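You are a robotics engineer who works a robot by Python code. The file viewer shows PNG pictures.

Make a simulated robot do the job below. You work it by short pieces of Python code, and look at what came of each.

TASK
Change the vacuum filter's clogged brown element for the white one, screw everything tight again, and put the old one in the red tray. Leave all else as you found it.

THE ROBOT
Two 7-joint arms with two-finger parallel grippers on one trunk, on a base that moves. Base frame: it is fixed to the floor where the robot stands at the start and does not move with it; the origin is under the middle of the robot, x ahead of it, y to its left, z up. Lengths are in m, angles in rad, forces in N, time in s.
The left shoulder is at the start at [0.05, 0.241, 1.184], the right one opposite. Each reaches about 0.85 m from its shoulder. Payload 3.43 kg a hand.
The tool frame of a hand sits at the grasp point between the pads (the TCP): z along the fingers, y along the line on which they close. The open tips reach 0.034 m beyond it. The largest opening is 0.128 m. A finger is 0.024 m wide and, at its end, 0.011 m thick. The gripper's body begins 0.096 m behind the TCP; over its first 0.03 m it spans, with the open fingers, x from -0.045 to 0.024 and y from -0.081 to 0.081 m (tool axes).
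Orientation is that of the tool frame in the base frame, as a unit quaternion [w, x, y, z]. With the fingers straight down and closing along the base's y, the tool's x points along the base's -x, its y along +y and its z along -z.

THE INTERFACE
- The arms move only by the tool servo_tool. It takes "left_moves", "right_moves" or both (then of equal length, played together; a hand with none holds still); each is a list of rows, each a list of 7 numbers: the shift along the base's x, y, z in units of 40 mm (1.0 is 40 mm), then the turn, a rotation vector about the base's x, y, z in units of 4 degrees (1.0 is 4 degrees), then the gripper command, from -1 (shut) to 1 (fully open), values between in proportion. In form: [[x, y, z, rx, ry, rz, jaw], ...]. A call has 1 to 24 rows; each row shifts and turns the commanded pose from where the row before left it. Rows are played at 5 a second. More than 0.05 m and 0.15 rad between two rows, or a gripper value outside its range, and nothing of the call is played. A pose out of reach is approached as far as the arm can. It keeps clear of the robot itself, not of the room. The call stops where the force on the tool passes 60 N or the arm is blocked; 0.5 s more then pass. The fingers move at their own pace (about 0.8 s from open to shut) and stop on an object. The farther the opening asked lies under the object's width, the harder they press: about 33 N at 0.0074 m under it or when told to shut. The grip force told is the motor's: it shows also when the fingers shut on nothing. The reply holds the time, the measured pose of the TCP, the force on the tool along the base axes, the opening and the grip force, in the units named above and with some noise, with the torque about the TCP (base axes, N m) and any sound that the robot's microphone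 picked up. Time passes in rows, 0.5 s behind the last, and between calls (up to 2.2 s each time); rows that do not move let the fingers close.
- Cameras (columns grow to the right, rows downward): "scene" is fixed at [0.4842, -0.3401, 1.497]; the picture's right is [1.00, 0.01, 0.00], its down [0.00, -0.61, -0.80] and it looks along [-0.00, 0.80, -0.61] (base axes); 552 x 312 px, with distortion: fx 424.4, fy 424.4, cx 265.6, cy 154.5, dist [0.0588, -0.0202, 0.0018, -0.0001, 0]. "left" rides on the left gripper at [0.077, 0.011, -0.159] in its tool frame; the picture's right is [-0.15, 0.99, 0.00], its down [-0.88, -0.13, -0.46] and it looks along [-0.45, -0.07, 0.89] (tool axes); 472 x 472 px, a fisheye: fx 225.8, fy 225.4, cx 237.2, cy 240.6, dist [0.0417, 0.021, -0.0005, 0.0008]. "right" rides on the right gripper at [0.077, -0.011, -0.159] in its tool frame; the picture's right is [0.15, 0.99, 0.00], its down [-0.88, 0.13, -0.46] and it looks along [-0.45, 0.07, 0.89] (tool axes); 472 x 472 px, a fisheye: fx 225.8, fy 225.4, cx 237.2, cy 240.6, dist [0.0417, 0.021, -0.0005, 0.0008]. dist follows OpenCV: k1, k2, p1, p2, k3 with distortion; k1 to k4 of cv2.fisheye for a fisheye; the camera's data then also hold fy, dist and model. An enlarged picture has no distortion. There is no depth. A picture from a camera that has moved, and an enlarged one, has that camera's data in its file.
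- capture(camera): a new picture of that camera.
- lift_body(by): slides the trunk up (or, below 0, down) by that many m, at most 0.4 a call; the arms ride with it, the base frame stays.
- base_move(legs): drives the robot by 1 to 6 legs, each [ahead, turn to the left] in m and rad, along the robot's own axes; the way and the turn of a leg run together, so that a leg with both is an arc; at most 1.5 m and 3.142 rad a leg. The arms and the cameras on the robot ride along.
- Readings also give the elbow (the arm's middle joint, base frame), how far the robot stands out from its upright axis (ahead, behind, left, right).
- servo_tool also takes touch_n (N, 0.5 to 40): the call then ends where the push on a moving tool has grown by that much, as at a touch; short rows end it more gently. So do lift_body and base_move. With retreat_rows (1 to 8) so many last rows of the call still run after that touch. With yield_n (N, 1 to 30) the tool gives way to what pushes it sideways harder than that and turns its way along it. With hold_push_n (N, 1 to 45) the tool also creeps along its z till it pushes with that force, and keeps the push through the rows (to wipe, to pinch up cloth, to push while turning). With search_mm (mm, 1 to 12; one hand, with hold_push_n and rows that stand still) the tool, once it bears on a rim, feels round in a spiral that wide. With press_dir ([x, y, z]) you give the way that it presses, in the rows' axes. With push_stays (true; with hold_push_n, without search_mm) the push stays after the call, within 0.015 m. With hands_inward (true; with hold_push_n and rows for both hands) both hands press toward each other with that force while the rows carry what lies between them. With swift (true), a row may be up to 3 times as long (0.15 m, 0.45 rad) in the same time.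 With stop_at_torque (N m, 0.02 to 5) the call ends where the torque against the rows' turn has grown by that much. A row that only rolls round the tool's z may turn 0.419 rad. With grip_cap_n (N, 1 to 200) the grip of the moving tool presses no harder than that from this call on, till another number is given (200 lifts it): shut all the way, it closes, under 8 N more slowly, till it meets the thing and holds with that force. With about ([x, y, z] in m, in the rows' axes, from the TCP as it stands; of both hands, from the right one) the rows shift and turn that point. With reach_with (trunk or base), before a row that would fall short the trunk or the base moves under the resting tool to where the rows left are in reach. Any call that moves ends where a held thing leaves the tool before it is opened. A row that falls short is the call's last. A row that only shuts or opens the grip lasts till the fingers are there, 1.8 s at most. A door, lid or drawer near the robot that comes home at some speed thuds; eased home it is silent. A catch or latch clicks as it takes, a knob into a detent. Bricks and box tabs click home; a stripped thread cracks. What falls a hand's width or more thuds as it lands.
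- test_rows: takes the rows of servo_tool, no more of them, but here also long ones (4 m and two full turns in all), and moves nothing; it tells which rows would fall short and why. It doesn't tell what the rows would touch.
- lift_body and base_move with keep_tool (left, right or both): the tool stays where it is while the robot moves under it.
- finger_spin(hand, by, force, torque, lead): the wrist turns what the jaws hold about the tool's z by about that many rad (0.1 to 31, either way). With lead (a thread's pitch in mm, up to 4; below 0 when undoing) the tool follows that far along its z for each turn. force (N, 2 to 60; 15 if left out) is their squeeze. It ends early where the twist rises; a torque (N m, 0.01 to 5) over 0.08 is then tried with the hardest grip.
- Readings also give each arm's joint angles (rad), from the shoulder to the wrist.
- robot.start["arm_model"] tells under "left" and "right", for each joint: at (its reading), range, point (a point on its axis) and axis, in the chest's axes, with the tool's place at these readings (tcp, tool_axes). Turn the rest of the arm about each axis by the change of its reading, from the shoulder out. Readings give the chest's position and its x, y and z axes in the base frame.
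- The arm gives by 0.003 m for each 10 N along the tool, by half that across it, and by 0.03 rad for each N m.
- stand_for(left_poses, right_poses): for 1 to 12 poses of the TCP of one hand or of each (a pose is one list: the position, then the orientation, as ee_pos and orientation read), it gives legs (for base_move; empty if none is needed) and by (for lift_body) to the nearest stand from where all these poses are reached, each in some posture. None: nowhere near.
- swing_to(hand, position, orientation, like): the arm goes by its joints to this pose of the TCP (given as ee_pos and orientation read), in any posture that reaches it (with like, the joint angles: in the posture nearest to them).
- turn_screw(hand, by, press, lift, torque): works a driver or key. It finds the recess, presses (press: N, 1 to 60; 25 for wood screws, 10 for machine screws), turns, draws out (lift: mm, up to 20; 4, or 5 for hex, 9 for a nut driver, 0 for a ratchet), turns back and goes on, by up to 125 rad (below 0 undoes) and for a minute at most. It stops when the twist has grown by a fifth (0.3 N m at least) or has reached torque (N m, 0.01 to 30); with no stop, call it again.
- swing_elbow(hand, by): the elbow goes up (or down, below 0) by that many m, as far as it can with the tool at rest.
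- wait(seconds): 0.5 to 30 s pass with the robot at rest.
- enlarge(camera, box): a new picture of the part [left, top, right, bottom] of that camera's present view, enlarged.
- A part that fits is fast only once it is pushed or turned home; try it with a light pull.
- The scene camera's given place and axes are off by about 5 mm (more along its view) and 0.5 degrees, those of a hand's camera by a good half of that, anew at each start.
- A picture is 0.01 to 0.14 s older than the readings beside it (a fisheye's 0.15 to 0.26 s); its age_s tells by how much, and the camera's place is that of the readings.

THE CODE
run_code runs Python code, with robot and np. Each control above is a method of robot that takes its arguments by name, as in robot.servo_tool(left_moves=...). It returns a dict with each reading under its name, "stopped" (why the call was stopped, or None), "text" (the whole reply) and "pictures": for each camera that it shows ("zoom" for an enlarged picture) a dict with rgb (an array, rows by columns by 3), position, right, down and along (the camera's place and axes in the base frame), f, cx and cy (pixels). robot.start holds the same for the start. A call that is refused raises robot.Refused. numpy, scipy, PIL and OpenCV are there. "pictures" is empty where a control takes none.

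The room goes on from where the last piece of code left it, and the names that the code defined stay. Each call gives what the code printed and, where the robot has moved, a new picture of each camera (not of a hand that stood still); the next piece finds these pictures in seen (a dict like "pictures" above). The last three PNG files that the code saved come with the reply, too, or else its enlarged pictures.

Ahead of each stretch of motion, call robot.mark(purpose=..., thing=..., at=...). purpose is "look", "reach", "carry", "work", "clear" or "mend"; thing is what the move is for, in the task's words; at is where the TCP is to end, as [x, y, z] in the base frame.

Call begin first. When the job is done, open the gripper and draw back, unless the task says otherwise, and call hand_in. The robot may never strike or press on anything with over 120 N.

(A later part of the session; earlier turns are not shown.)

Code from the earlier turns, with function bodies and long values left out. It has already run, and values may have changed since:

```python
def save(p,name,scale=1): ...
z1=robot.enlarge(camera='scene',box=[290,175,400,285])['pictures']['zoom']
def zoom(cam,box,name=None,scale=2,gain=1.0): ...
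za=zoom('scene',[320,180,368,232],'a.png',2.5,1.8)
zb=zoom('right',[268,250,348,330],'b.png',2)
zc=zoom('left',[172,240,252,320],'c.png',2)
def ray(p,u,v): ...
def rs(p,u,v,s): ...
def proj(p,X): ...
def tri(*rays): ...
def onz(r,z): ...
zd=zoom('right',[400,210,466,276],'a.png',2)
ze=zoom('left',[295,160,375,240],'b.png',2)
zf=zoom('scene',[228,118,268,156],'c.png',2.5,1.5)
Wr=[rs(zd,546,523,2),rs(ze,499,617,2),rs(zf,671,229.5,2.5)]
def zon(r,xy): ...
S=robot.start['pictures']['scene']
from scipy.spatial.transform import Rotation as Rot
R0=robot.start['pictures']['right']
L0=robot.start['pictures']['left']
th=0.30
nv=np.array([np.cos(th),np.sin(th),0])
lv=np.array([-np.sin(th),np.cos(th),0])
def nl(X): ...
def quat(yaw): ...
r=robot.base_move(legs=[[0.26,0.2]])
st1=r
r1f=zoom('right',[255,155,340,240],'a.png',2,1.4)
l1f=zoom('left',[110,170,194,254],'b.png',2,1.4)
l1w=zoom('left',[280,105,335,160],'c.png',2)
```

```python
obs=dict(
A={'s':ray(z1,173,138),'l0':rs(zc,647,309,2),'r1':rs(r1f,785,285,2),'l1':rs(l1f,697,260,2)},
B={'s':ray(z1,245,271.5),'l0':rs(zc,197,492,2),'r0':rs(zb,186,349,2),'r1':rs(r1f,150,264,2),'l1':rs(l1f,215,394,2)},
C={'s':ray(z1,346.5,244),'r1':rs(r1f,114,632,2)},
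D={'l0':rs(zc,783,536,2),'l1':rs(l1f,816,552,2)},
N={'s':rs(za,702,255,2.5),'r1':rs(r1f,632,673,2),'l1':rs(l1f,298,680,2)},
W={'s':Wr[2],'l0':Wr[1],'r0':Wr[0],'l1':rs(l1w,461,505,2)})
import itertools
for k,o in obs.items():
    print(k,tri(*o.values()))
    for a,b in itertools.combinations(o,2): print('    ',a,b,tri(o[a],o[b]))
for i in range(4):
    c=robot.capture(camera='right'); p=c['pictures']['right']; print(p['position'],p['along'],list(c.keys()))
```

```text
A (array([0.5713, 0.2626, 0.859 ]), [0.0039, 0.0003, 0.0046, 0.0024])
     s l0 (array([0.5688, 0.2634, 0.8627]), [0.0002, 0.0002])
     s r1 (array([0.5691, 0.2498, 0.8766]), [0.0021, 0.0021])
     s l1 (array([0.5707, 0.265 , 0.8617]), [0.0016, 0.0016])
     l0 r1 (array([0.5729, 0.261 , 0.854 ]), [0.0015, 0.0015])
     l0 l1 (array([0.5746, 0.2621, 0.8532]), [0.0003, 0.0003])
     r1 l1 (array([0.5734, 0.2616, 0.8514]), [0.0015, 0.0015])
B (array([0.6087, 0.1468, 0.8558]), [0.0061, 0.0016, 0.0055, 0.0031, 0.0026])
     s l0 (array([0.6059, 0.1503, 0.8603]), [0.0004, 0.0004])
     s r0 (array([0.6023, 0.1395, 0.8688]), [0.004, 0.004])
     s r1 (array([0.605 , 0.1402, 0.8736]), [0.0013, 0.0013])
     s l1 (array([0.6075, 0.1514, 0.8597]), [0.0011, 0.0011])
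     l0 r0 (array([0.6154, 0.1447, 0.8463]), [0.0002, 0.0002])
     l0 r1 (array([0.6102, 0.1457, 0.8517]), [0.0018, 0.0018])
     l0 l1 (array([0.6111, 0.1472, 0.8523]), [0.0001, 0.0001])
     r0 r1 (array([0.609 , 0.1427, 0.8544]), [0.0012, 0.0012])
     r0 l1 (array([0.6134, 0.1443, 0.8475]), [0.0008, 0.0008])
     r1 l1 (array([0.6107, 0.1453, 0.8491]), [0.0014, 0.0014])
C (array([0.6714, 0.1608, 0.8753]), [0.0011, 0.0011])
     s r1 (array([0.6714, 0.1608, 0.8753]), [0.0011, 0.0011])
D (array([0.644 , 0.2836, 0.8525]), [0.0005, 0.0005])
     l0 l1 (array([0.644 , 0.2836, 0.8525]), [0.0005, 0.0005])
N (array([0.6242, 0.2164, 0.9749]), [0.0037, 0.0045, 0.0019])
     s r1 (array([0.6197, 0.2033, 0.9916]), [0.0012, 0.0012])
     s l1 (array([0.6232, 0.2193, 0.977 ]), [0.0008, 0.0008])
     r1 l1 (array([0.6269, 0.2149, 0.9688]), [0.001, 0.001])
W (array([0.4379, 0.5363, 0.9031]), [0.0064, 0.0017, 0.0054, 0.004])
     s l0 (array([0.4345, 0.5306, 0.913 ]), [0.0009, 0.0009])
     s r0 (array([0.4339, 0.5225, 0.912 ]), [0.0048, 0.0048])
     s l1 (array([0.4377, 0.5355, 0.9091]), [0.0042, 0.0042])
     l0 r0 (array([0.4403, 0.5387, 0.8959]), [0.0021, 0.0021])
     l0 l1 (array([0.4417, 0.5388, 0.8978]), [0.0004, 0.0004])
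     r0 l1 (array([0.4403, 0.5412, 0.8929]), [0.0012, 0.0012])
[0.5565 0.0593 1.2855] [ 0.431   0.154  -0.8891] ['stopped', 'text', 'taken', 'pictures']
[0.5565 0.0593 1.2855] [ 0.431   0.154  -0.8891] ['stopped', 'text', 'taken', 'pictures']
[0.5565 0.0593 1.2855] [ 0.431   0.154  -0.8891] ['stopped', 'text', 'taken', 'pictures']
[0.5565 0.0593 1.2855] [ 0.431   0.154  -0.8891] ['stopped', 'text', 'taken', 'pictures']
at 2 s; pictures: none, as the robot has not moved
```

```python
last=st1
def Rq(q): return Rot.from_quat([q[1],q[2],q[3],q[0]])
def Ryaw(y): return Rot.from_euler('z',y)*Rot.from_quat([0,1,0,0])
def jw(w): return float(np.clip(w/0.128*2-1,-1,1))
U=np.radians(4)
def row(d=(0,0,0),rv=(0,0,0),j=1): return [float(x)/0.04 for x in d]+[float(x)/U for x in rv]+[float(j)]
def yaw_of(q):
    M=Rq(q).as_matrix(); return np.arctan2(-M[0,1],M[1,1])
def show(r,h):
    M=Rq(r[h+'_orientation']).as_matrix()
    print(h,'t',r['clock'],'pos',r[h+'_ee_pos'],'yaw %.3f'%yaw_of(r[h+'_orientation']),'z',M[:,2].round(4),'F',r[h+'_contact_force'],'T',r[h+'_wrist_torque'],'w',r[h+'_grip_width'],'gf',r[h+'_gripper_force'],'stop',r['stopped'])
    print('   q',r[h+'_joint angles'],'elbow',r[h+'_elbow'],{k:v for k,v in r.items() if k not in robot.start and k!='pictures'})
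p0=np.array(last['right_ee_pos'])
for s in (1.6,-1.6):
    print(robot.test_rows(right_moves=[row(np.array([0.627,0.215,1.03])-p0),row([0,0,-0.08]),row(rv=[0,0,s/2]),row(rv=[0,0,s/2]),row([0,0,0.09])])['text'])
p0=np.array(last['left_ee_pos'])
print(robot.test_rows(left_moves=[row(np.array([0.79,0.47,0.98])-p0),row([0,0,-0.09])])['text'])
```

```text
right hand would fall short: row 4, 5 (row 4: joint 7 at its end (1 is at the shoulder); short by 0.0 m and 0.227 rad; another posture of the arm reaches the last pose; with reach_with the robot looks for a place from which the rows are in reach)
every row is in reach
left hand would fall short: row 1, 2 (row 1: joint 1, 2 at its end (1 is at the shoulder); short by 0.018 m and 0.0 rad; another posture of the arm reaches the last pose; with reach_with the robot looks for a place from which the rows are in reach)
at 2 s; pictures: scene
```

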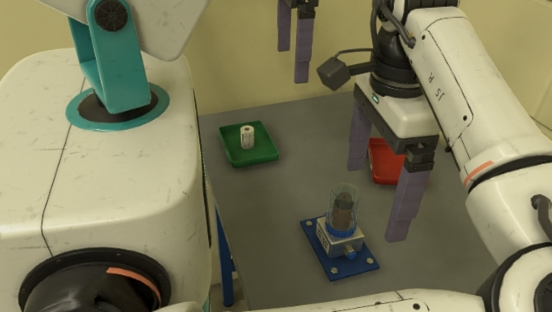

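```python
from scipy.ndimage import gaussian_filter1d
def path(h,wps,Rt=None,w0=None,w1=None,n=None,speed=0.14,blend=0.012,p0=None,rot_frac=1.0):
    p0=np.array(last[h+'_ee_pos']) if p0 is None else np.array(p0)
    P=np.vstack([p0]+[np.array(w,float) for w in wps])
    s=np.r_[0,np.cumsum(np.linalg.norm(np.diff(P,axis=0),axis=1))]
    L=max(s[-1],1e-6); ss=np.linspace(0,L,400)
    Q=np.stack([np.interp(ss,s,P[:,i]) for i in range(3)],1)
    if len(wps)>1:
        E=np.vstack([2*Q[0]-Q[:0:-1],Q,2*Q[-1]-Q[-2::-1]])
        Q=gaussian_filter1d(E,blend/(L/400),axis=0)[399:799]
    rv=np.zeros(3) if Rt is None else (Rt*Rq(last[h+'_orientation']).inv()).as_rotvec()
    if n is None: n=int(min(24,max(3,np.ceil(L/speed*5),np.ceil(np.linalg.norm(rv)/rot_frac/0.095))))
    t=np.linspace(0,1,n+1); u=0.25*t+0.75*(3*t*t-2*t**3)
    X=np.stack([np.interp(u*L,ss,Q[:,i]) for i in range(3)],1)
    ur=np.clip(u/rot_frac,0,1)
    if w1 is None: w1=w0
    return [row(X[i+1]-X[i],rv*(ur[i+1]-ur[i]),jw(w0+(w1-w0)*min(1,(i+1)/(0.7*n)))) for i in range(n)]
def go(h,rows,**k):
    global last
    last=robot.servo_tool(**{h+'_moves':rows},**k); show(last,h); return last
robot.mark(purpose='reach',thing="vacuum filter's bowl",at=[0.627,0.215,0.95])
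go('right',path('right',[[0.627,0.215,1.03]],Ryaw(-0.4),0.128,0.08,n=8))
st2=last
c=proj(last['pictures']['right'],[0.627,0.215,0.90])[0];print(c)
r2f=zoom('right',[c[0]-65,c[1]-70,c[0]+65,c[1]+60],'a.png',2,1.4)
```

```text
right t 4.5 pos [0.6246, 0.2132, 1.0302] yaw -0.399 z [-0.0035  0.0028 -1.    ] F [-0.5, 0.2, -0.4] T [0.0, 0.0, -0.01] w 0.0803 gf 0.1 stop None
   q [1.799, -0.126, -1.564, 1.354, -1.34, 1.595, -1.066] elbow [0.637, -0.084, 1.2524] {"right joints allow a turn about the tool's z of": [4.189, -1.92]}
Traceback (most recent call last):
  File "code10", line 24, in <module>
    c=proj(last['pictures']['right'],[0.627,0.215,0.90])[0];print(c)
           ~~~~~~~~~~~~~~~~^^^^^^^^^
KeyError: 'right'
at 4 s; pictures: scene, right
```

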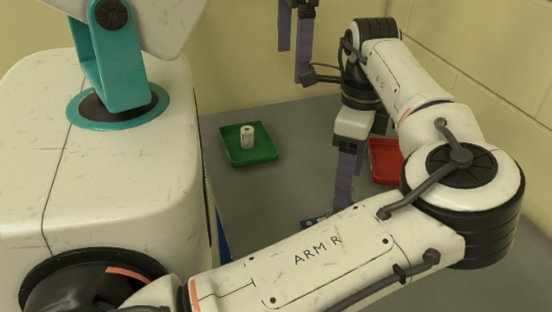

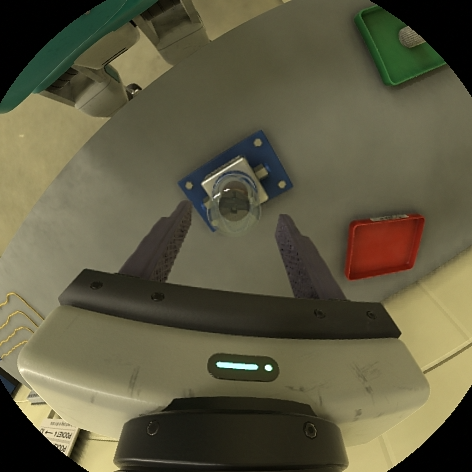

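```python
print(last['text']); R2=seen['right']
r2f=zoom('right',[168,118,304,254],'a.png',2,1.4)
print(r2f['position'],R2['position'])
l2f=zoom('left',[60,170,194,304],'b.png',2,1.4)
print(l2f['position'],l1f['position'])
```

```text
clock: 4.5
left_ee_pos: [0.5326, 0.408, 1.1722]
left_orientation: [0.0, -0.097, 0.995, 0.0]
left_contact_force: [0.9, -0.7, -0.2]
left_wrist_torque: [0.02, 0.03, 0.02]
left_grip_width: 0.1279
left_gripper_force: 0.1
left_joint angles: [-0.122, 2.182, 0.56, 1.96, 2.283, -1.66, 0.637]
left_elbow: [0.2572, 0.5195, 1.3681]
right_ee_pos: [0.6246, 0.2132, 1.0302]
right_orientation: [-0.002, 0.198, 0.98, 0.001]
right_contact_force: [-0.5, 0.2, -0.4]
right_wrist_torque: [0.0, 0.0, -0.01]
right_grip_width: 0.0803
right_gripper_force: 0.1
right_joint angles: [1.799, -0.126, -1.564, 1.354, -1.34, 1.595, -1.066]
right_elbow: [0.637, -0.084, 1.2524]
right joints allow a turn about the tool's z of: [4.189, -1.92]
trunk travel left (down, up): [-0.355, 0.046]
robot x, y, heading: [0.261, 0.0264, 0.191]
stands out: [0.449, 0.28, 0.564, 0.298]
chest position: [0.2625, 0.0259, 1.1841]
chest axes: [[0.9815, 0.1914, 0.0], [-0.1914, 0.9815, 0.0002], [0.0, -0.0002, 1.0]]
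right (472, 472, 3) 696.1 240.3 427.9
[0.5505 0.2314 1.1908] [0.5505 0.2314 1.1908]
left (472, 472, 3) 595.8 587.0 248.4
[0.4555 0.4054 1.3304] [0.4552 0.4057 1.3303]
at 4 s; pictures: a.png, b.png
```

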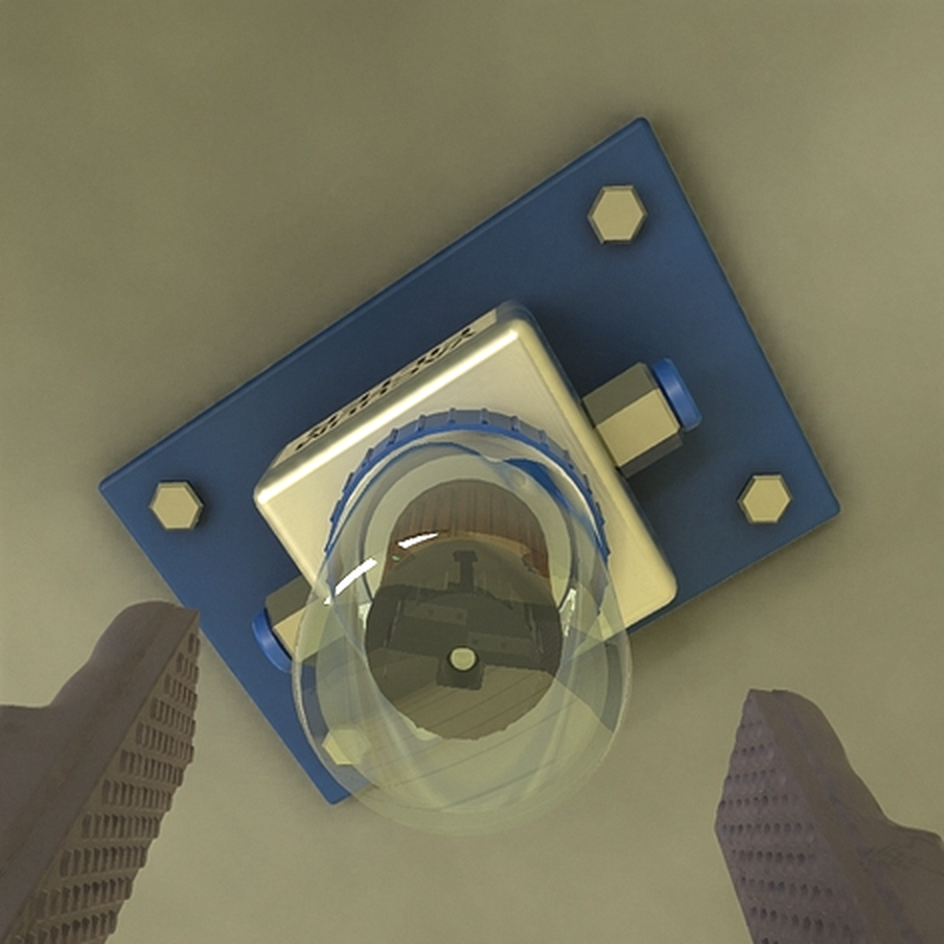

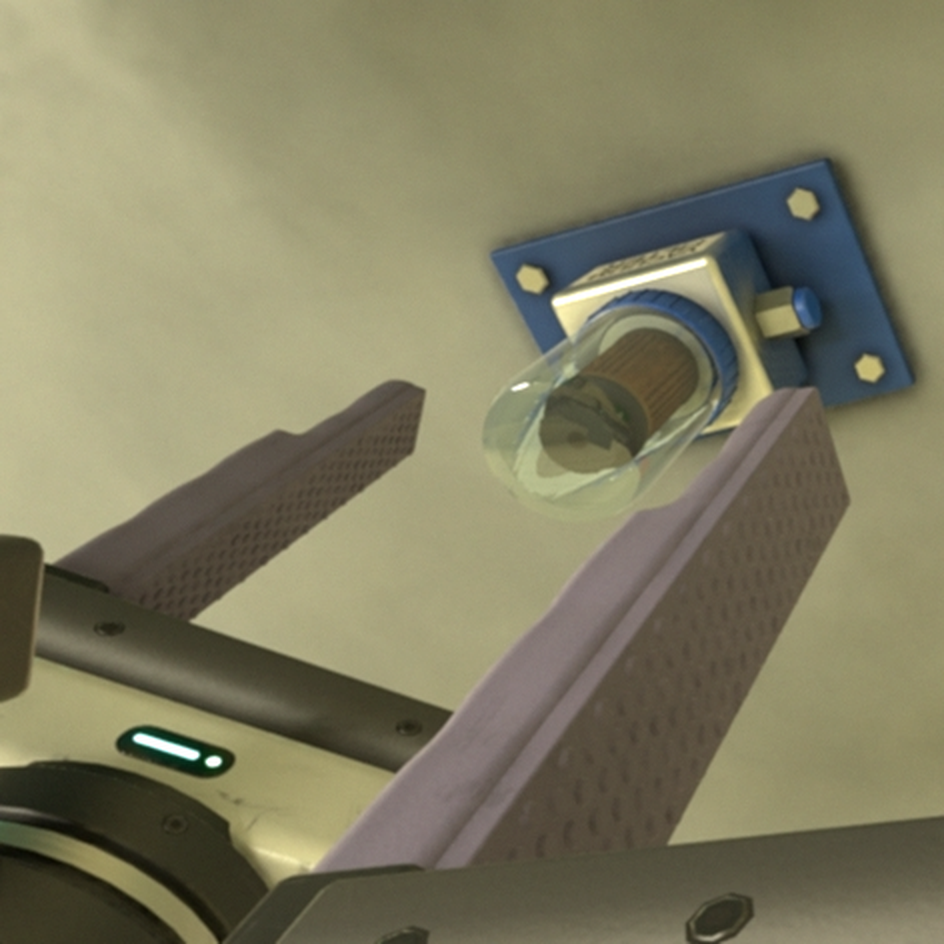

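```python
from scipy.optimize import least_squares
def camM(p): return np.stack([p['right'],p['down'],p['along']],1)
# nominal mount from start
MNT={}
for h in('left','right'):
    s=1 if h=='left' else -1
    p=robot.start['pictures'][h]; Rt=Rq(robot.start[h+'_orientation']).as_matrix()
    MNT[h]=(Rt.T@(p['position']-np.array(robot.start[h+'_ee_pos'])),Rt.T@camM(p)); print(h,MNT[h])
def toolpose(p,h):
    Rt=camM(p)@MNT[h][1].T; return p['position']-Rt@MNT[h][0],Rt
t,Rt=toolpose(r2f,'right');print(t,Rt[:,2])
for x in(0.012,-0.012):
    for y in(-0.04015,0.04015): print(x,y,(proj(r2f,t+Rt@[x,y,0.034])+.5)*2-.5,(proj(l2f,t+Rt@[x,y,0.034])+.5)*2-.5)
views={}
def addv(name,cam,p,pts,s=2,grp=None):
    views[name]=(cam,p,{k:((v[0]+.5)/s-.5,(v[1]+.5)/s-.5) for k,v in pts.items()},grp or name)
addv('z1','scene',z1,dict(A=(173,138),B=(245,271.5),C=(346.5,244)),1,'s')
addv('za','scene',za,dict(N=(702,255)),2.5,'s')
addv('zf','scene',zf,dict(W=(671,229.5)),2.5,'s')
addv('zc','left',zc,dict(A=(647,309),B=(197,492),D=(783,536)),2,'l0')
addv('ze','left',ze,dict(W=(499,617)),2,'l0')
addv('zb','right',zb,dict(B=(186,349)),2,'r0')
addv('zd','right',zd,dict(W=(546,523)),2,'r0')
addv('r1f','right',r1f,dict(A=(785,285),B=(150,264),C=(114,632),N=(632,673),T=(624,664)),2,'r1')
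addv('l1f','left',l1f,dict(A=(697,260),B=(215,394),D=(816,552),N=(298,680)),2,'l1')
addv('l1w','left',l1w,dict(W=(461,505)),2,'l1')
addv('r2f','right',r2f,dict(A=(617,213),B=(176,505.5),D=(766,499),T=(462.5,658.5),N=(462.5,668)),2,'r2')
fobs=[('right',r2f,0.0803,1,-1,(199,610)),('right',r2f,0.0803,1,1,(751,690)),('right',r2f,0.0803,-1,1,(715,822)),('right',r2f,0.0803,-1,-1,(192,762)),
('right',r1f,0.1279,1,1,(498,713)),('right',r1f,0.1279,-1,1,(431,922)),('left',l1f,0.1279,1,-1,(721,585)),('left',l1f,0.1279,-1,-1,(780,788)),('left',ze,0.1279,1,1,(107,548))]
def BA(usef=True,verbose=True):
    global CAL,PTS
    names=sorted({k for v in views.values() for k in v[2]}); grps=sorted({v[3] for v in views.values()}); cams=['scene','left','right']
    X0=[tri(*[ray(v[1],*v[2][k]) for v in views.values() if k in v[2]])[0] for k in names]
    def un(x):
        i=3*len(names); return dict(zip(names,x[:i].reshape(-1,3))),dict(zip(cams,x[i:i+18].reshape(3,6))),dict(zip(grps,x[i+18:-3].reshape(-1,6))),x[-3:]
    def pr(p,c,X):
        q=Rot.from_rotvec(c[3:]).as_matrix().T@(camM(p).T@(X-p['position'])-c[:3]); return q[:2]/q[2]*p['f']+[p['cx'],p['cy']]
    def res(x):
        P,C,G,fg=un(x); r=[]
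        for cam,p,pts,g in views.values():
            for k,uv in pts.items(): r+=list((pr(p,C[cam]+G[g],P[k])-uv)/0.6)
        for c in cams: r+=list(C[c]/(np.array([.005,.005,.008,.009,.009,.009]) if c=='scene' else np.array([.003]*3+[.005]*3)))
        for g in grps: r+=list(G[g]/np.array([.0003]*3+[.0008]*3))
        r+=list(fg/0.002)
        if usef:
            for h,p,w,sx,sy,uv in fobs:
                t,Rt=toolpose(p,h); X=t+Rt@[sx*(0.012+fg[0]),sy*(w/2+fg[1]),0.034+fg[2]]
                r+=list((pr(p,C[h],X)-((np.array(uv)+.5)/2-.5))/2.0)
        return np.array(r)
    x0=np.r_[np.ravel(X0),np.zeros(18+6*len(grps)+3)]
    s=least_squares(res,x0,x_scale=0.001,loss='soft_l1'); P,C,G,fg=un(s.x); CAL=C;PTS=P
    sd=np.sqrt(np.diag(np.linalg.inv(s.jac.T@s.jac))); SP=un(sd)[0]
    if verbose:
        print('cost',s.cost,len(s.fun),'max',np.abs(s.fun).max(),'fg',fg.round(4))
        for k in names: print(k,P[k].round(4),SP[k].round(4))
        for c in cams: print(c,C[c].round(4))
        print('centre',((P['A']+P['B']+P['C']+P['D'])/4).round(4))
BA(False);BA(True)
```

```text
left (array([ 0.0767,  0.012 , -0.1592]), array([[-1.452e-01, -8.809e-01, -4.503e-01],
       [ 9.894e-01, -1.291e-01, -6.640e-02],
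       [ 3.000e-04, -4.552e-01,  8.904e-01]]))
right (array([ 0.0768    , -0.01188218, -0.15892408]), array([[ 1.46000000e-01, -8.80400000e-01, -4.51300000e-01],
       [ 9.89303021e-01,  1.29612742e-01,  6.70204642e-02],
       [-5.21396979e-04, -4.56241687e-01,  8.89835820e-01]]))
[0.62508207 0.21283662 1.03146327] [-0.00506315  0.00193356 -0.9999942 ]
0.012 -0.04015 [[218.60199903 613.93374007]] [[403.18076312 385.22111491]]
0.012 0.04015 [[766.64293031 691.19040057]] [[667.62504486 488.36744203]]
-0.012 -0.04015 [[208.89850137 766.6145842 ]] [[390.62452413 450.77692836]]
-0.012 0.04015 [[729.60725534 836.16562959]] [[648.68683664 548.54532562]]
cost 13.85548100269112 109 max 2.0447959058035776 fg [0. 0. 0.]
A [0.5705 0.261  0.8568] [0.0016 0.0013 0.003 ]
B [0.6071 0.1463 0.8567] [0.0015 0.0013 0.003 ]
C [0.6764 0.1686 0.8562] [0.0015 0.0014 0.0034]
D [0.6398 0.2828 0.8564] [0.0016 0.0013 0.0031]
N [0.6231 0.2142 0.9744] [0.0014 0.0013 0.0029]
T [0.6228 0.2141 0.971 ] [0.0014 0.0013 0.0029]
W [0.4361 0.5379 0.8997] [0.0018 0.0014 0.0033]
scene [-0.0037 -0.     -0.0005 -0.0062  0.0061  0.0015]
left [-0.0017 -0.0038 -0.006  -0.0027  0.0009 -0.004 ]
right [ 0.0038 -0.0011  0.001  -0.0025  0.0012 -0.0016]
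centre [0.6235 0.2147 0.8565]
cost 18.523452072053608 127 max 2.147285321142268 fg [-0.0006  0.0003  0.0007]
A [0.5714 0.2597 0.8577] [0.001  0.0006 0.0022]
B [0.608  0.145  0.8577] [0.001  0.0006 0.0023]
C [0.6773 0.1672 0.8571] [0.0011 0.0008 0.0027]
D [0.6407 0.2814 0.8572] [0.001  0.0006 0.0024]
N [0.6241 0.213  0.9751] [0.0009 0.0005 0.0021]
T [0.6237 0.2127 0.972 ] [0.0009 0.0005 0.0022]
W [0.4374 0.5365 0.9004] [0.0011 0.0008 0.0025]
scene [-0.0028 -0.0005 -0.0015 -0.0069  0.0063  0.0024]
left [-0.002  -0.0022 -0.0057 -0.0022 -0.0008 -0.004 ]
right [ 0.0026  0.0004  0.0006 -0.0019  0.0007 -0.0013]
centre [0.6243 0.2133 0.8574]
at 4 s; pictures: none, as the robot has not moved
```

```python
robot.mark(purpose='reach',thing="vacuum filter's bowl",at=[0.6243,0.2132,0.955])
go('right',path('right',[[0.6243,0.2132,0.955]],Ryaw(-0.4),0.08,0.066,n=5))
r3f=zoom('right',[150,140,320,310],'a.png',2,1.4)
l3f=zoom('left',[100,170,194,264],'b.png',2,1.4)
print(toolpose(r3f,'right'))
for k in 'ABDNT': print(k,(proj(r3f,PTS[k])+.5)*2-.5)
```

```text
right t 6.0 pos [0.626, 0.2166, 0.9556] yaw -0.399 z [-2.e-03  4.e-04 -1.e+00] F [0.2, 0.2, 0.4] T [0.03, 0.01, -0.03] w 0.0654 gf 0.0 stop None
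   q [1.681, -0.136, -1.67, 1.372, -1.442, 1.48, -1.052] elbow [0.6413, -0.0847, 1.2134] {"right joints allow a turn about the tool's z of": [4.189, -1.92]}
right (472, 472, 3) 565.2 242.5 282.3
left (472, 472, 3) 929.2 652.0 349.7
(array([0.62784966, 0.2153615 , 0.95567155]), array([[-9.21626330e-01,  3.88233234e-01, -2.78744866e-04],
       [ 3.88281180e-01,  9.21627127e-01, -4.36958463e-04],
       [-1.20100000e-05, -4.13248014e-04, -1.00000241e+00]]))
A [[626.8935339   50.67618401]]
B [[173.49532356 352.28635226]]
D [[776.5687312  341.88739221]]
N [[465.73428939 585.24025035]]
T [[463.66928191 573.12657321]]
at 6 s; pictures: scene, right, a.png, b.png
```

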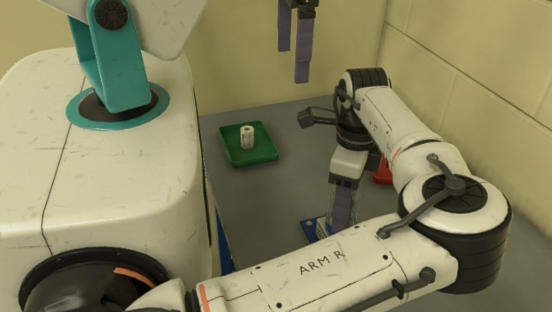

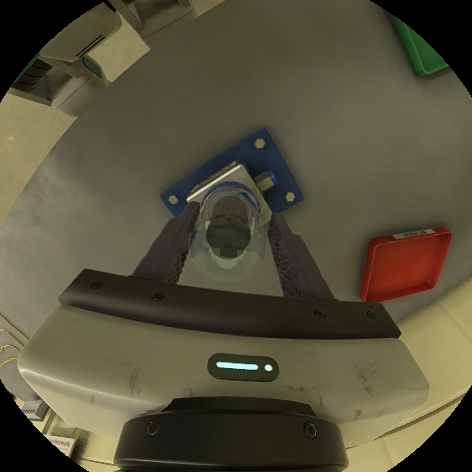

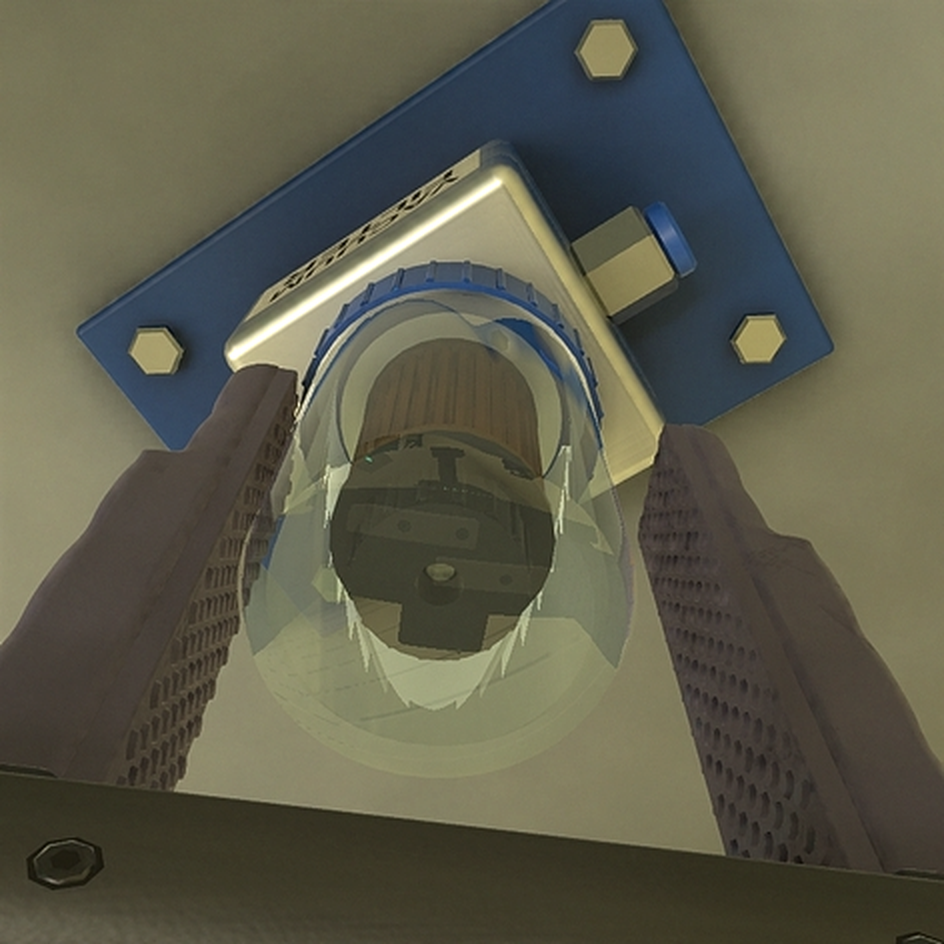

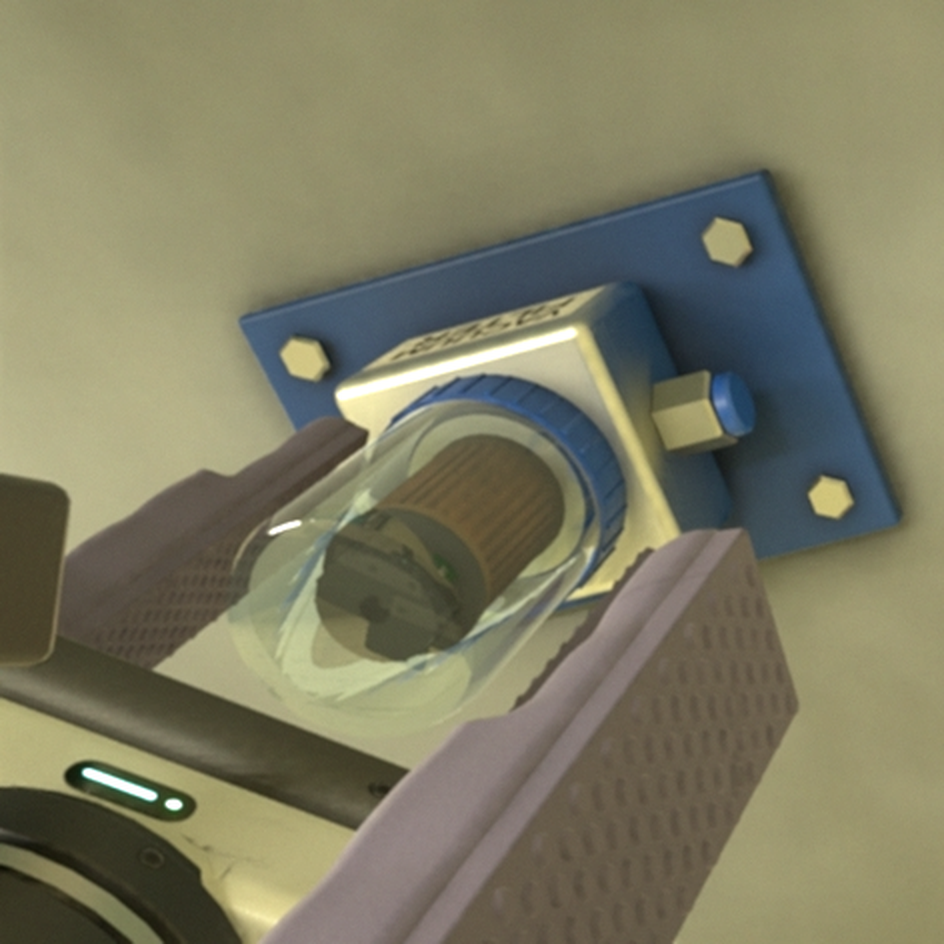

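```python
Mr=(MNT['right'][1]+np.diag([1,-1,1])@MNT['left'][1]@np.diag([-1,1,1]))/2
Mr=Rot.from_matrix(Mr).as_matrix()
MNT={'right':(np.array([0.0768,-0.0113,-0.159]),Mr),'left':(np.array([0.0768,0.0113,-0.159]),np.diag([1,-1,1])@Mr@np.diag([-1,1,1]))}
addv('r3f','right',r3f,dict(A=(605.5,49),B=(155,350),D=(759.5,339.5),T=(440,570),N=(438,583)),2,'r3')
fobs+=[('right',r3f,0.0654,1,-1,(297,372)),('right',r3f,0.0654,1,1,(666,424)),('right',r3f,0.0654,-1,1,(638,532))]
BA()
def rel(p,h,X):
    t,Rt=toolpose(p,h); return t.round(4),(Rt.T@(np.array(X)-t)).round(4)
print(rel(r3f,'right',PTS['N']),rel(r3f,'right',PTS['T']))
for p,s,h in[(R0,robot.start,'right'),(r1f,st1,'right'),(r2f,st2,'right'),(r3f,last,'right'),(seen['right'],last,'right'),(L0,robot.start,'left'),(l1f,st1,'left'),(l2f,st2,'left'),(l3f,last,'left')]:
    print(h,toolpose(p,h)[0].round(4),s[h+'_ee_pos'],toolpose(p,h)[1][:,2].round(4))
```

```text
cost 26.04423307771804 149 max 2.3508588195503917 fg [-0.0006  0.0007  0.0013]
A [0.5711 0.2586 0.8582] [0.0008 0.0005 0.0023]
B [0.6075 0.1438 0.8587] [0.0008 0.0005 0.0023]
C [0.6768 0.1659 0.858 ] [0.001  0.0008 0.0027]
D [0.6403 0.2804 0.858 ] [0.0009 0.0006 0.0023]
N [0.6238 0.2121 0.9757] [0.0008 0.0004 0.0021]
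T [0.6236 0.2121 0.972 ] [0.0008 0.0004 0.0022]
W [0.4372 0.5361 0.9002] [0.001  0.0008 0.0025]
scene [-0.0031 -0.0011 -0.002  -0.0079  0.0064  0.0029]
left [-0.0002 -0.0027 -0.0065 -0.003  -0.0056 -0.0044]
right [ 0.0024  0.0002 -0.0006 -0.0021 -0.0009 -0.0013]
centre [0.6239 0.2122 0.8582]
(array([0.6277, 0.2148, 0.9556]), array([ 0.0026, -0.0041, -0.02  ])) (array([0.6277, 0.2148, 0.9556]), array([ 0.0027, -0.0041, -0.0164]))
right [ 0.3717 -0.013   1.1253] [0.3716, -0.0125, 1.1253] [ 6.0e-04  2.2e-03 -1.0e+00]
right [0.6299 0.0855 1.1267] [0.6302, 0.0848, 1.1247] [ 0.0016  0.0021 -1.    ]
right [0.625  0.2123 1.0314] [0.6246, 0.2132, 1.0302] [-0.0045  0.0019 -1.    ]
right [0.6277 0.2148 0.9556] [0.626, 0.2166, 0.9556] [ 3.e-04 -5.e-04 -1.e+00]
right [0.6277 0.2148 0.9556] [0.626, 0.2166, 0.9556] [ 3.e-04 -5.e-04 -1.e+00]
left [0.3381 0.3253 1.1706] [0.3381, 0.3245, 1.1704] [-6.e-04  1.e-04 -1.e+00]
left [0.5326 0.4091 1.1712] [0.5324, 0.4082, 1.1722] [-9.e-04 -9.e-04 -1.e+00]
left [0.5329 0.4089 1.1713] [0.5326, 0.408, 1.1722] [-1.1e-03 -2.0e-04 -1.0e+00]
left [0.5328 0.4091 1.1712] [0.5326, 0.4082, 1.1722] [-9.e-04 -7.e-04 -1.e+00]
at 6 s; pictures: none, as the robot has not moved
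```

```python
go('right',[row([-0.002,-0.0014,0.0005],j=jw(0.066)),row([-0.0017,-0.0012,0.0005],j=jw(0.06)),row(j=jw(0.054)),row(j=jw(0.046)),row(j=jw(0.042)),row(j=jw(0.042))])
r4f=zoom('right',[150,140,320,310],'a.png',2,1.4)
print(rel(r4f,'right',PTS['N']))
def fix(p,cam):
    c=CAL[cam]; M=camM(p); q=dict(p); q['position']=p['position']+M@c[:3]; M2=M@Rot.from_rotvec(c[3:]).as_matrix()
    q['right'],q['down'],q['along']=M2.T; return q
for k in 'ABDNT': print(k,(proj(fix(r4f,'right'),PTS[k])+.5)*2-.5)
```

```text
right t 8.0 pos [0.6241, 0.2128, 0.9569] yaw -0.399 z [ 0.  0. -1.] F [-0.1, -0.3, 0.7] T [-0.04, -0.02, -0.02] w 0.0536 gf 26.8 stop None
   q [1.684, -0.126, -1.669, 1.401, -1.442, 1.48, -1.033] elbow [0.6453, -0.0855, 1.2212] {'left_mean force': [0.11, -0.04, 0.21], 'right_mean force': [-0.43, -0.51, 0.39], "right joints allow a turn about the tool's z of": [4.189, -1.92]}
right (472, 472, 3) 565.2 242.5 282.3
(array([0.6215, 0.2112, 0.9571]), array([-0.0018,  0.0017, -0.0186]))
A [[634.16599248  74.56026962]]
B [[185.19128518 369.40276085]]
D [[781.53200656 359.22382088]]
N [[478.9421619  609.13957257]]
T [[479.0676057 595.7854621]]
at 8 s; pictures: scene, right, a.png
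```

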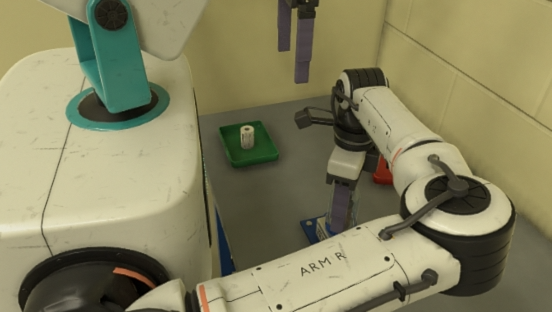

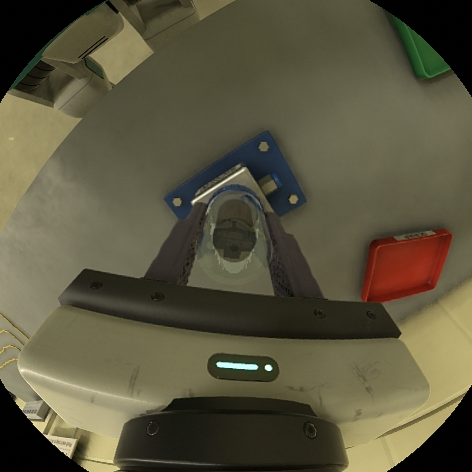

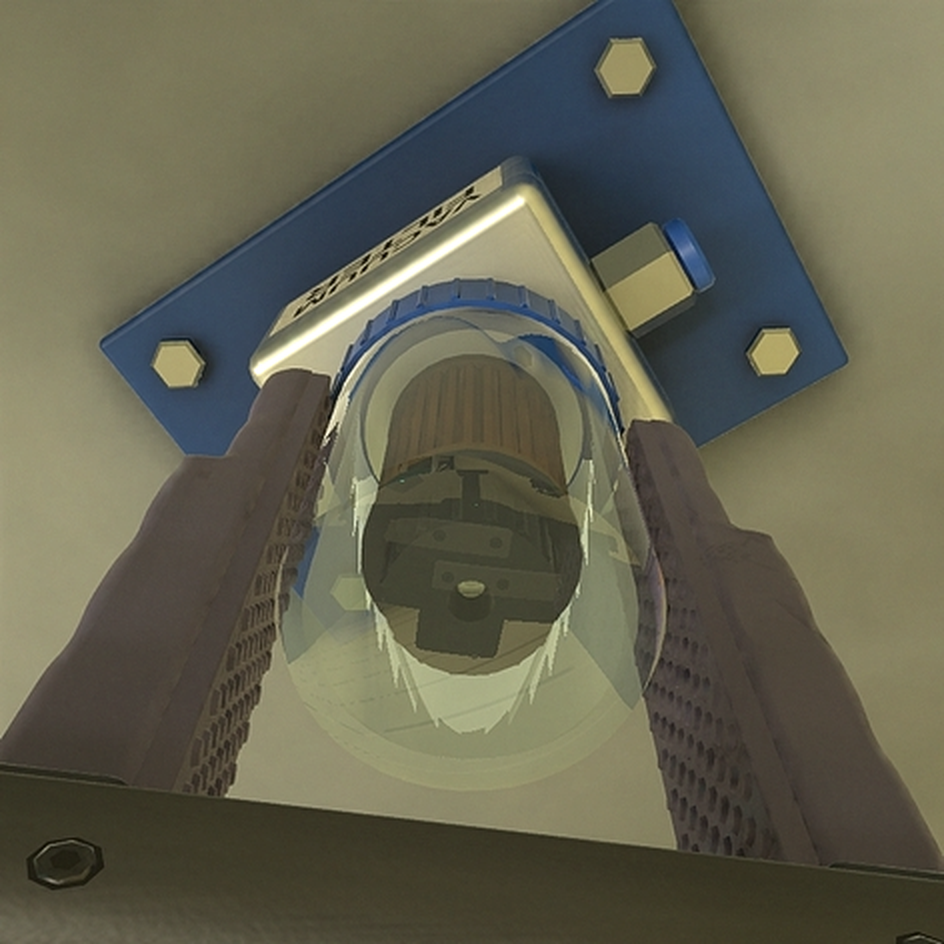

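```python
stB0=last
robot.mark(purpose='work',thing="vacuum filter's bowl",at=[0.624,0.2128,0.963])
last=robot.finger_spin(hand='right',by=-20,force=25,torque=1.5,lead=-2.5)
print(last['text'])
r5f=zoom('right',[150,140,320,310],'a.png',2,1.4)
l5f=zoom('left',[100,170,194,264],'b.png',2,1.4)
```

```text
clock: 56.8
left_ee_pos: [0.5327, 0.4082, 1.1722]
left_orientation: [0.0, -0.097, 0.995, 0.0]
left_contact_force: [0.2, 1.0, -0.4]
left_wrist_torque: [0.03, 0.01, 0.05]
left_grip_width: 0.1279
left_gripper_force: 0.0
left_joint angles: [-0.122, 2.182, 0.56, 1.96, 2.283, -1.66, 0.637]
left_elbow: [0.2572, 0.5195, 1.3681]
right_ee_pos: [0.6224, 0.2129, 0.9694]
right_orientation: [0.003, -0.366, 0.931, -0.001]
right_contact_force: [0.1, -0.1, -0.8]
right_wrist_torque: [-0.04, -0.01, 0.04]
right_grip_width: 0.0533
right_gripper_force: 22.7
right_joint angles: [1.634, -0.124, -1.573, 1.403, -1.511, 1.571, -2.169]
right_elbow: [0.6459, -0.0872, 1.2042]
trunk travel left (down, up): [-0.356, 0.045]
robot x, y, heading: [0.261, 0.0264, 0.191]
stands out: [0.443, 0.28, 0.564, 0.298]
chest position: [0.2625, 0.026, 1.1841]
chest axes: [[0.9815, 0.1914, -0.0001], [-0.1914, 0.9815, 0.0], [0.0001, 0.0, 1.0]]
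fingers rolled: -20.001
strokes: 8
stopped: it has come off its thread and is still held
right (472, 472, 3) 565.2 242.5 282.3
left (472, 472, 3) 929.2 652.0 349.7
at 57 s; pictures: scene, right, a.png, b.png
```

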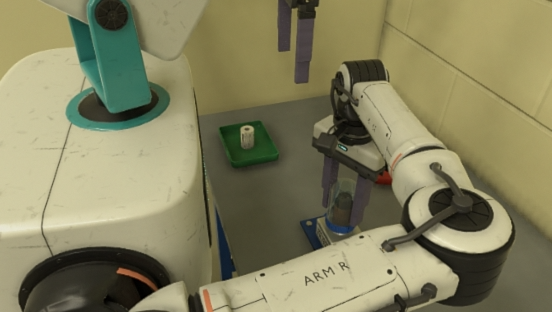

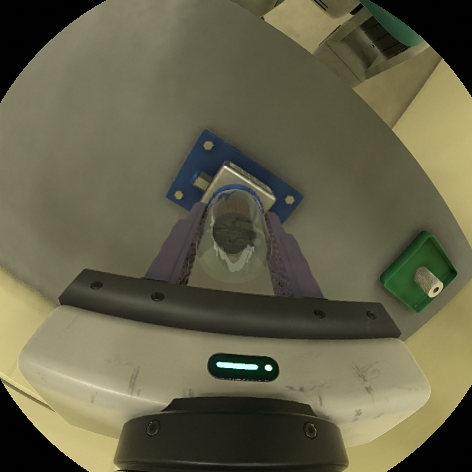

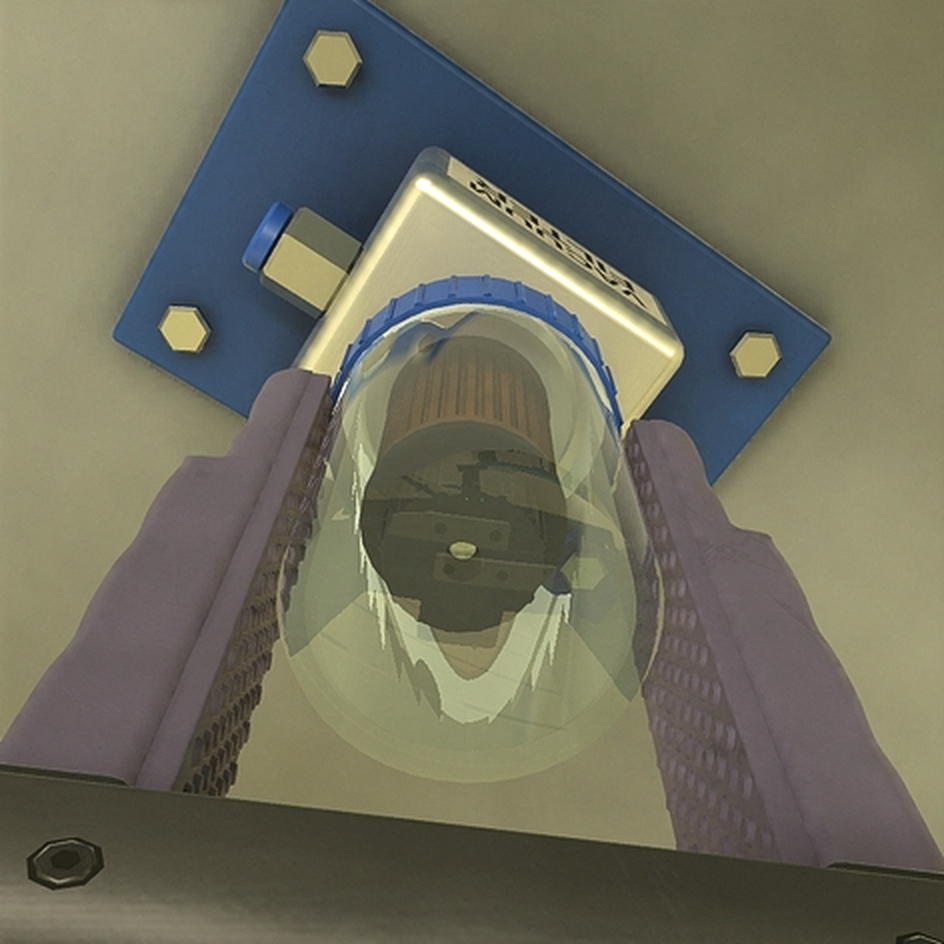

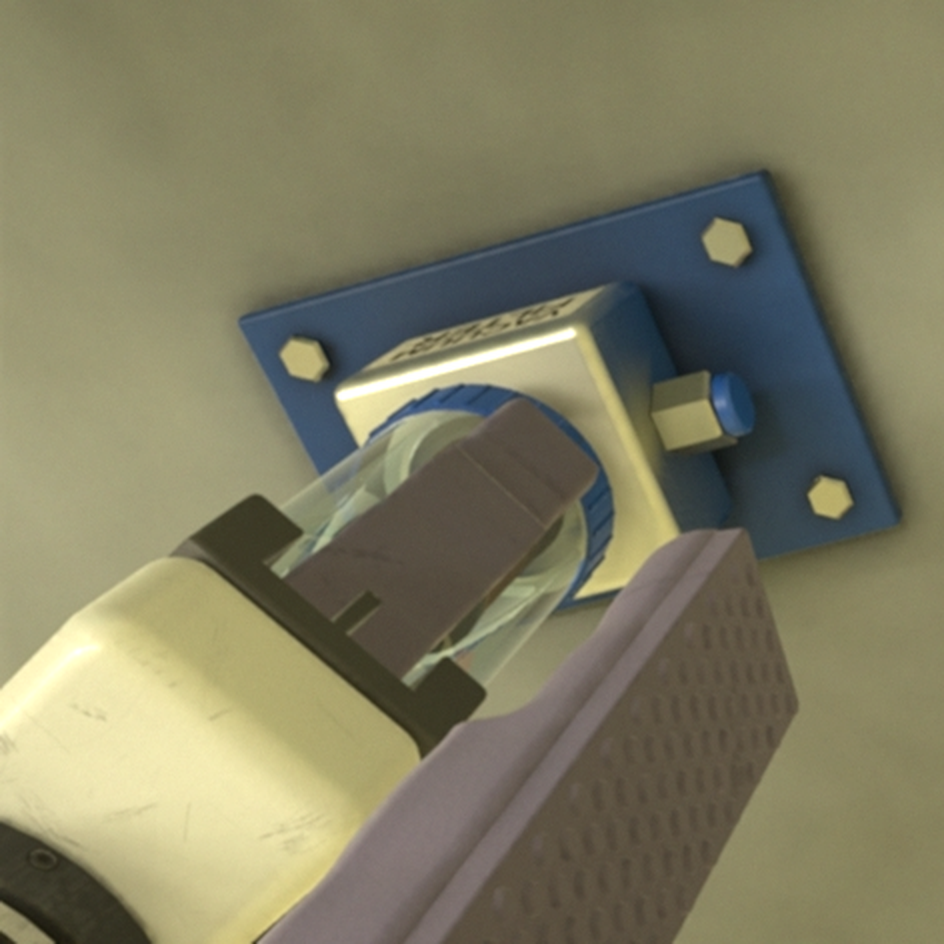

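```python
stB1=last
addv('r4f','right',r4f,dict(A=(624.5,66),B=(177,364),D=(776,351),T=(471,588),N=(469,601)),2,'r4')
addv('r5f','right',r5f,dict(B=(332,58),C=(184,328.5),A=(756.5,355),T=(463,549)),2,'r5')
robot.mark(purpose='carry',thing="vacuum filter's bowl",at=[0.66,0.07,0.904])
p=np.array(last['right_ee_pos'])
go('right',path('right',[[p[0]+0.001,p[1],1.06],[0.645,0.125,1.055],[0.66,0.07,0.99],[0.66,0.07,0.918]],None,0.04,0.04,speed=0.11))
if not last['stopped']:
    go('right',[row([0,0,-0.003],j=jw(0.04))]*10,touch_n=3)
r6f=zoom('right',[150,140,320,310],'a.png',2,1.4)
```

```text
right t 60.4 pos [0.6636, 0.0692, 0.9178] yaw 0.749 z [ 6.3e-03  3.0e-04 -1.0e+00] F [0.0, -0.2, -0.9] T [-0.01, -0.02, 0.01] w 0.0532 gf 32.3 stop None
   q [1.513, 0.351, -1.604, 1.808, -1.641, 1.532, -2.238] elbow [0.67, -0.2305, 1.1658] {"right joints allow a turn about the tool's z of": [5.236, -0.698]}
right t 61.9 pos [0.6602, 0.0679, 0.9075] yaw 0.749 z [ 4.5e-03 -4.0e-04 -1.0e+00] F [-1.1, 0.5, 0.3] T [0.04, 0.01, 0.02] w 0.0532 gf 32.6 stop stopped in row 5 (right hand): the force on the tool changed by as much as was asked; the commanded pose now lies on the row's line, as far along as the tool got
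   q [1.494, 0.353, -1.62, 1.813, -1.663, 1.515, -2.231] elbow [0.6647, -0.2308, 1.1594] {"right joints allow a turn about the tool's z of": [5.236, -0.698], 'stopped in row 5 (right hand)': "the force on the tool changed by as much as was asked; the commanded pose now lies on the row's line, as far along as the tool got"}
right (472, 472, 3) 565.2 242.5 282.3
at 62 s; pictures: scene, right, a.png
```

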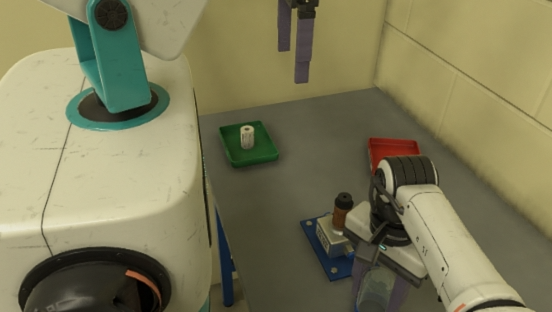

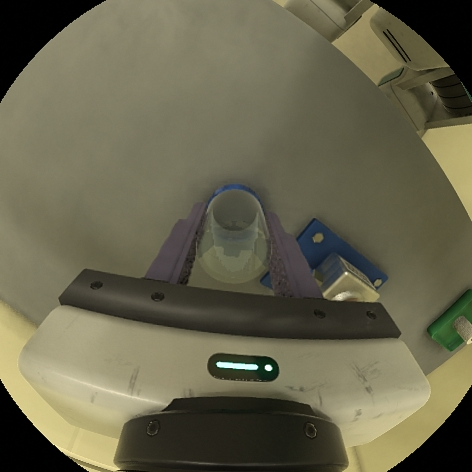

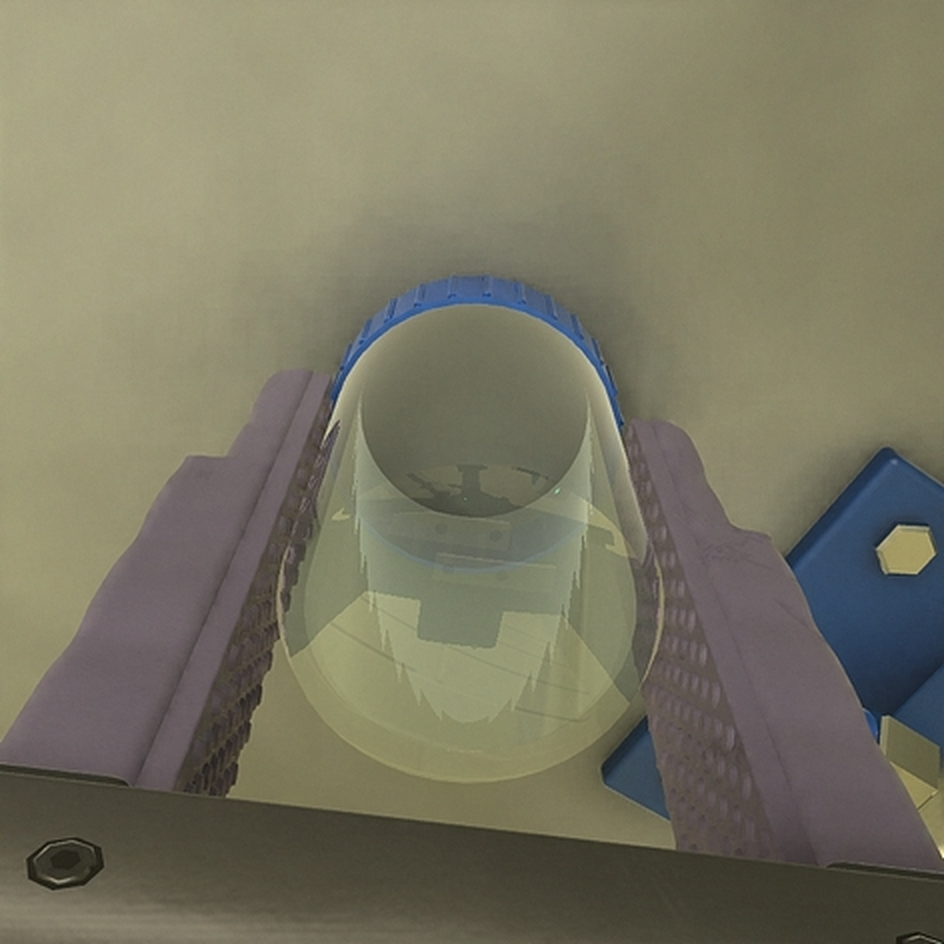

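```python
stB2=last
s6=zoom('scene',[320,184,368,236],'a.png',2.5,2.2)
l6=zoom('left',[115,193,165,243],'b.png',2,2.0)
s6b=zoom('scene',[335,250,420,312],'c.png',2,1.6)
```

```text
scene (315, 552, 3) 2576.7 -198.4 -178.3
left (472, 472, 3) 1750.2 1049.0 430.6
scene (315, 552, 3) 2171.3 -290.6 -482.8
at 62 s; pictures: a.png, b.png, c.png
```

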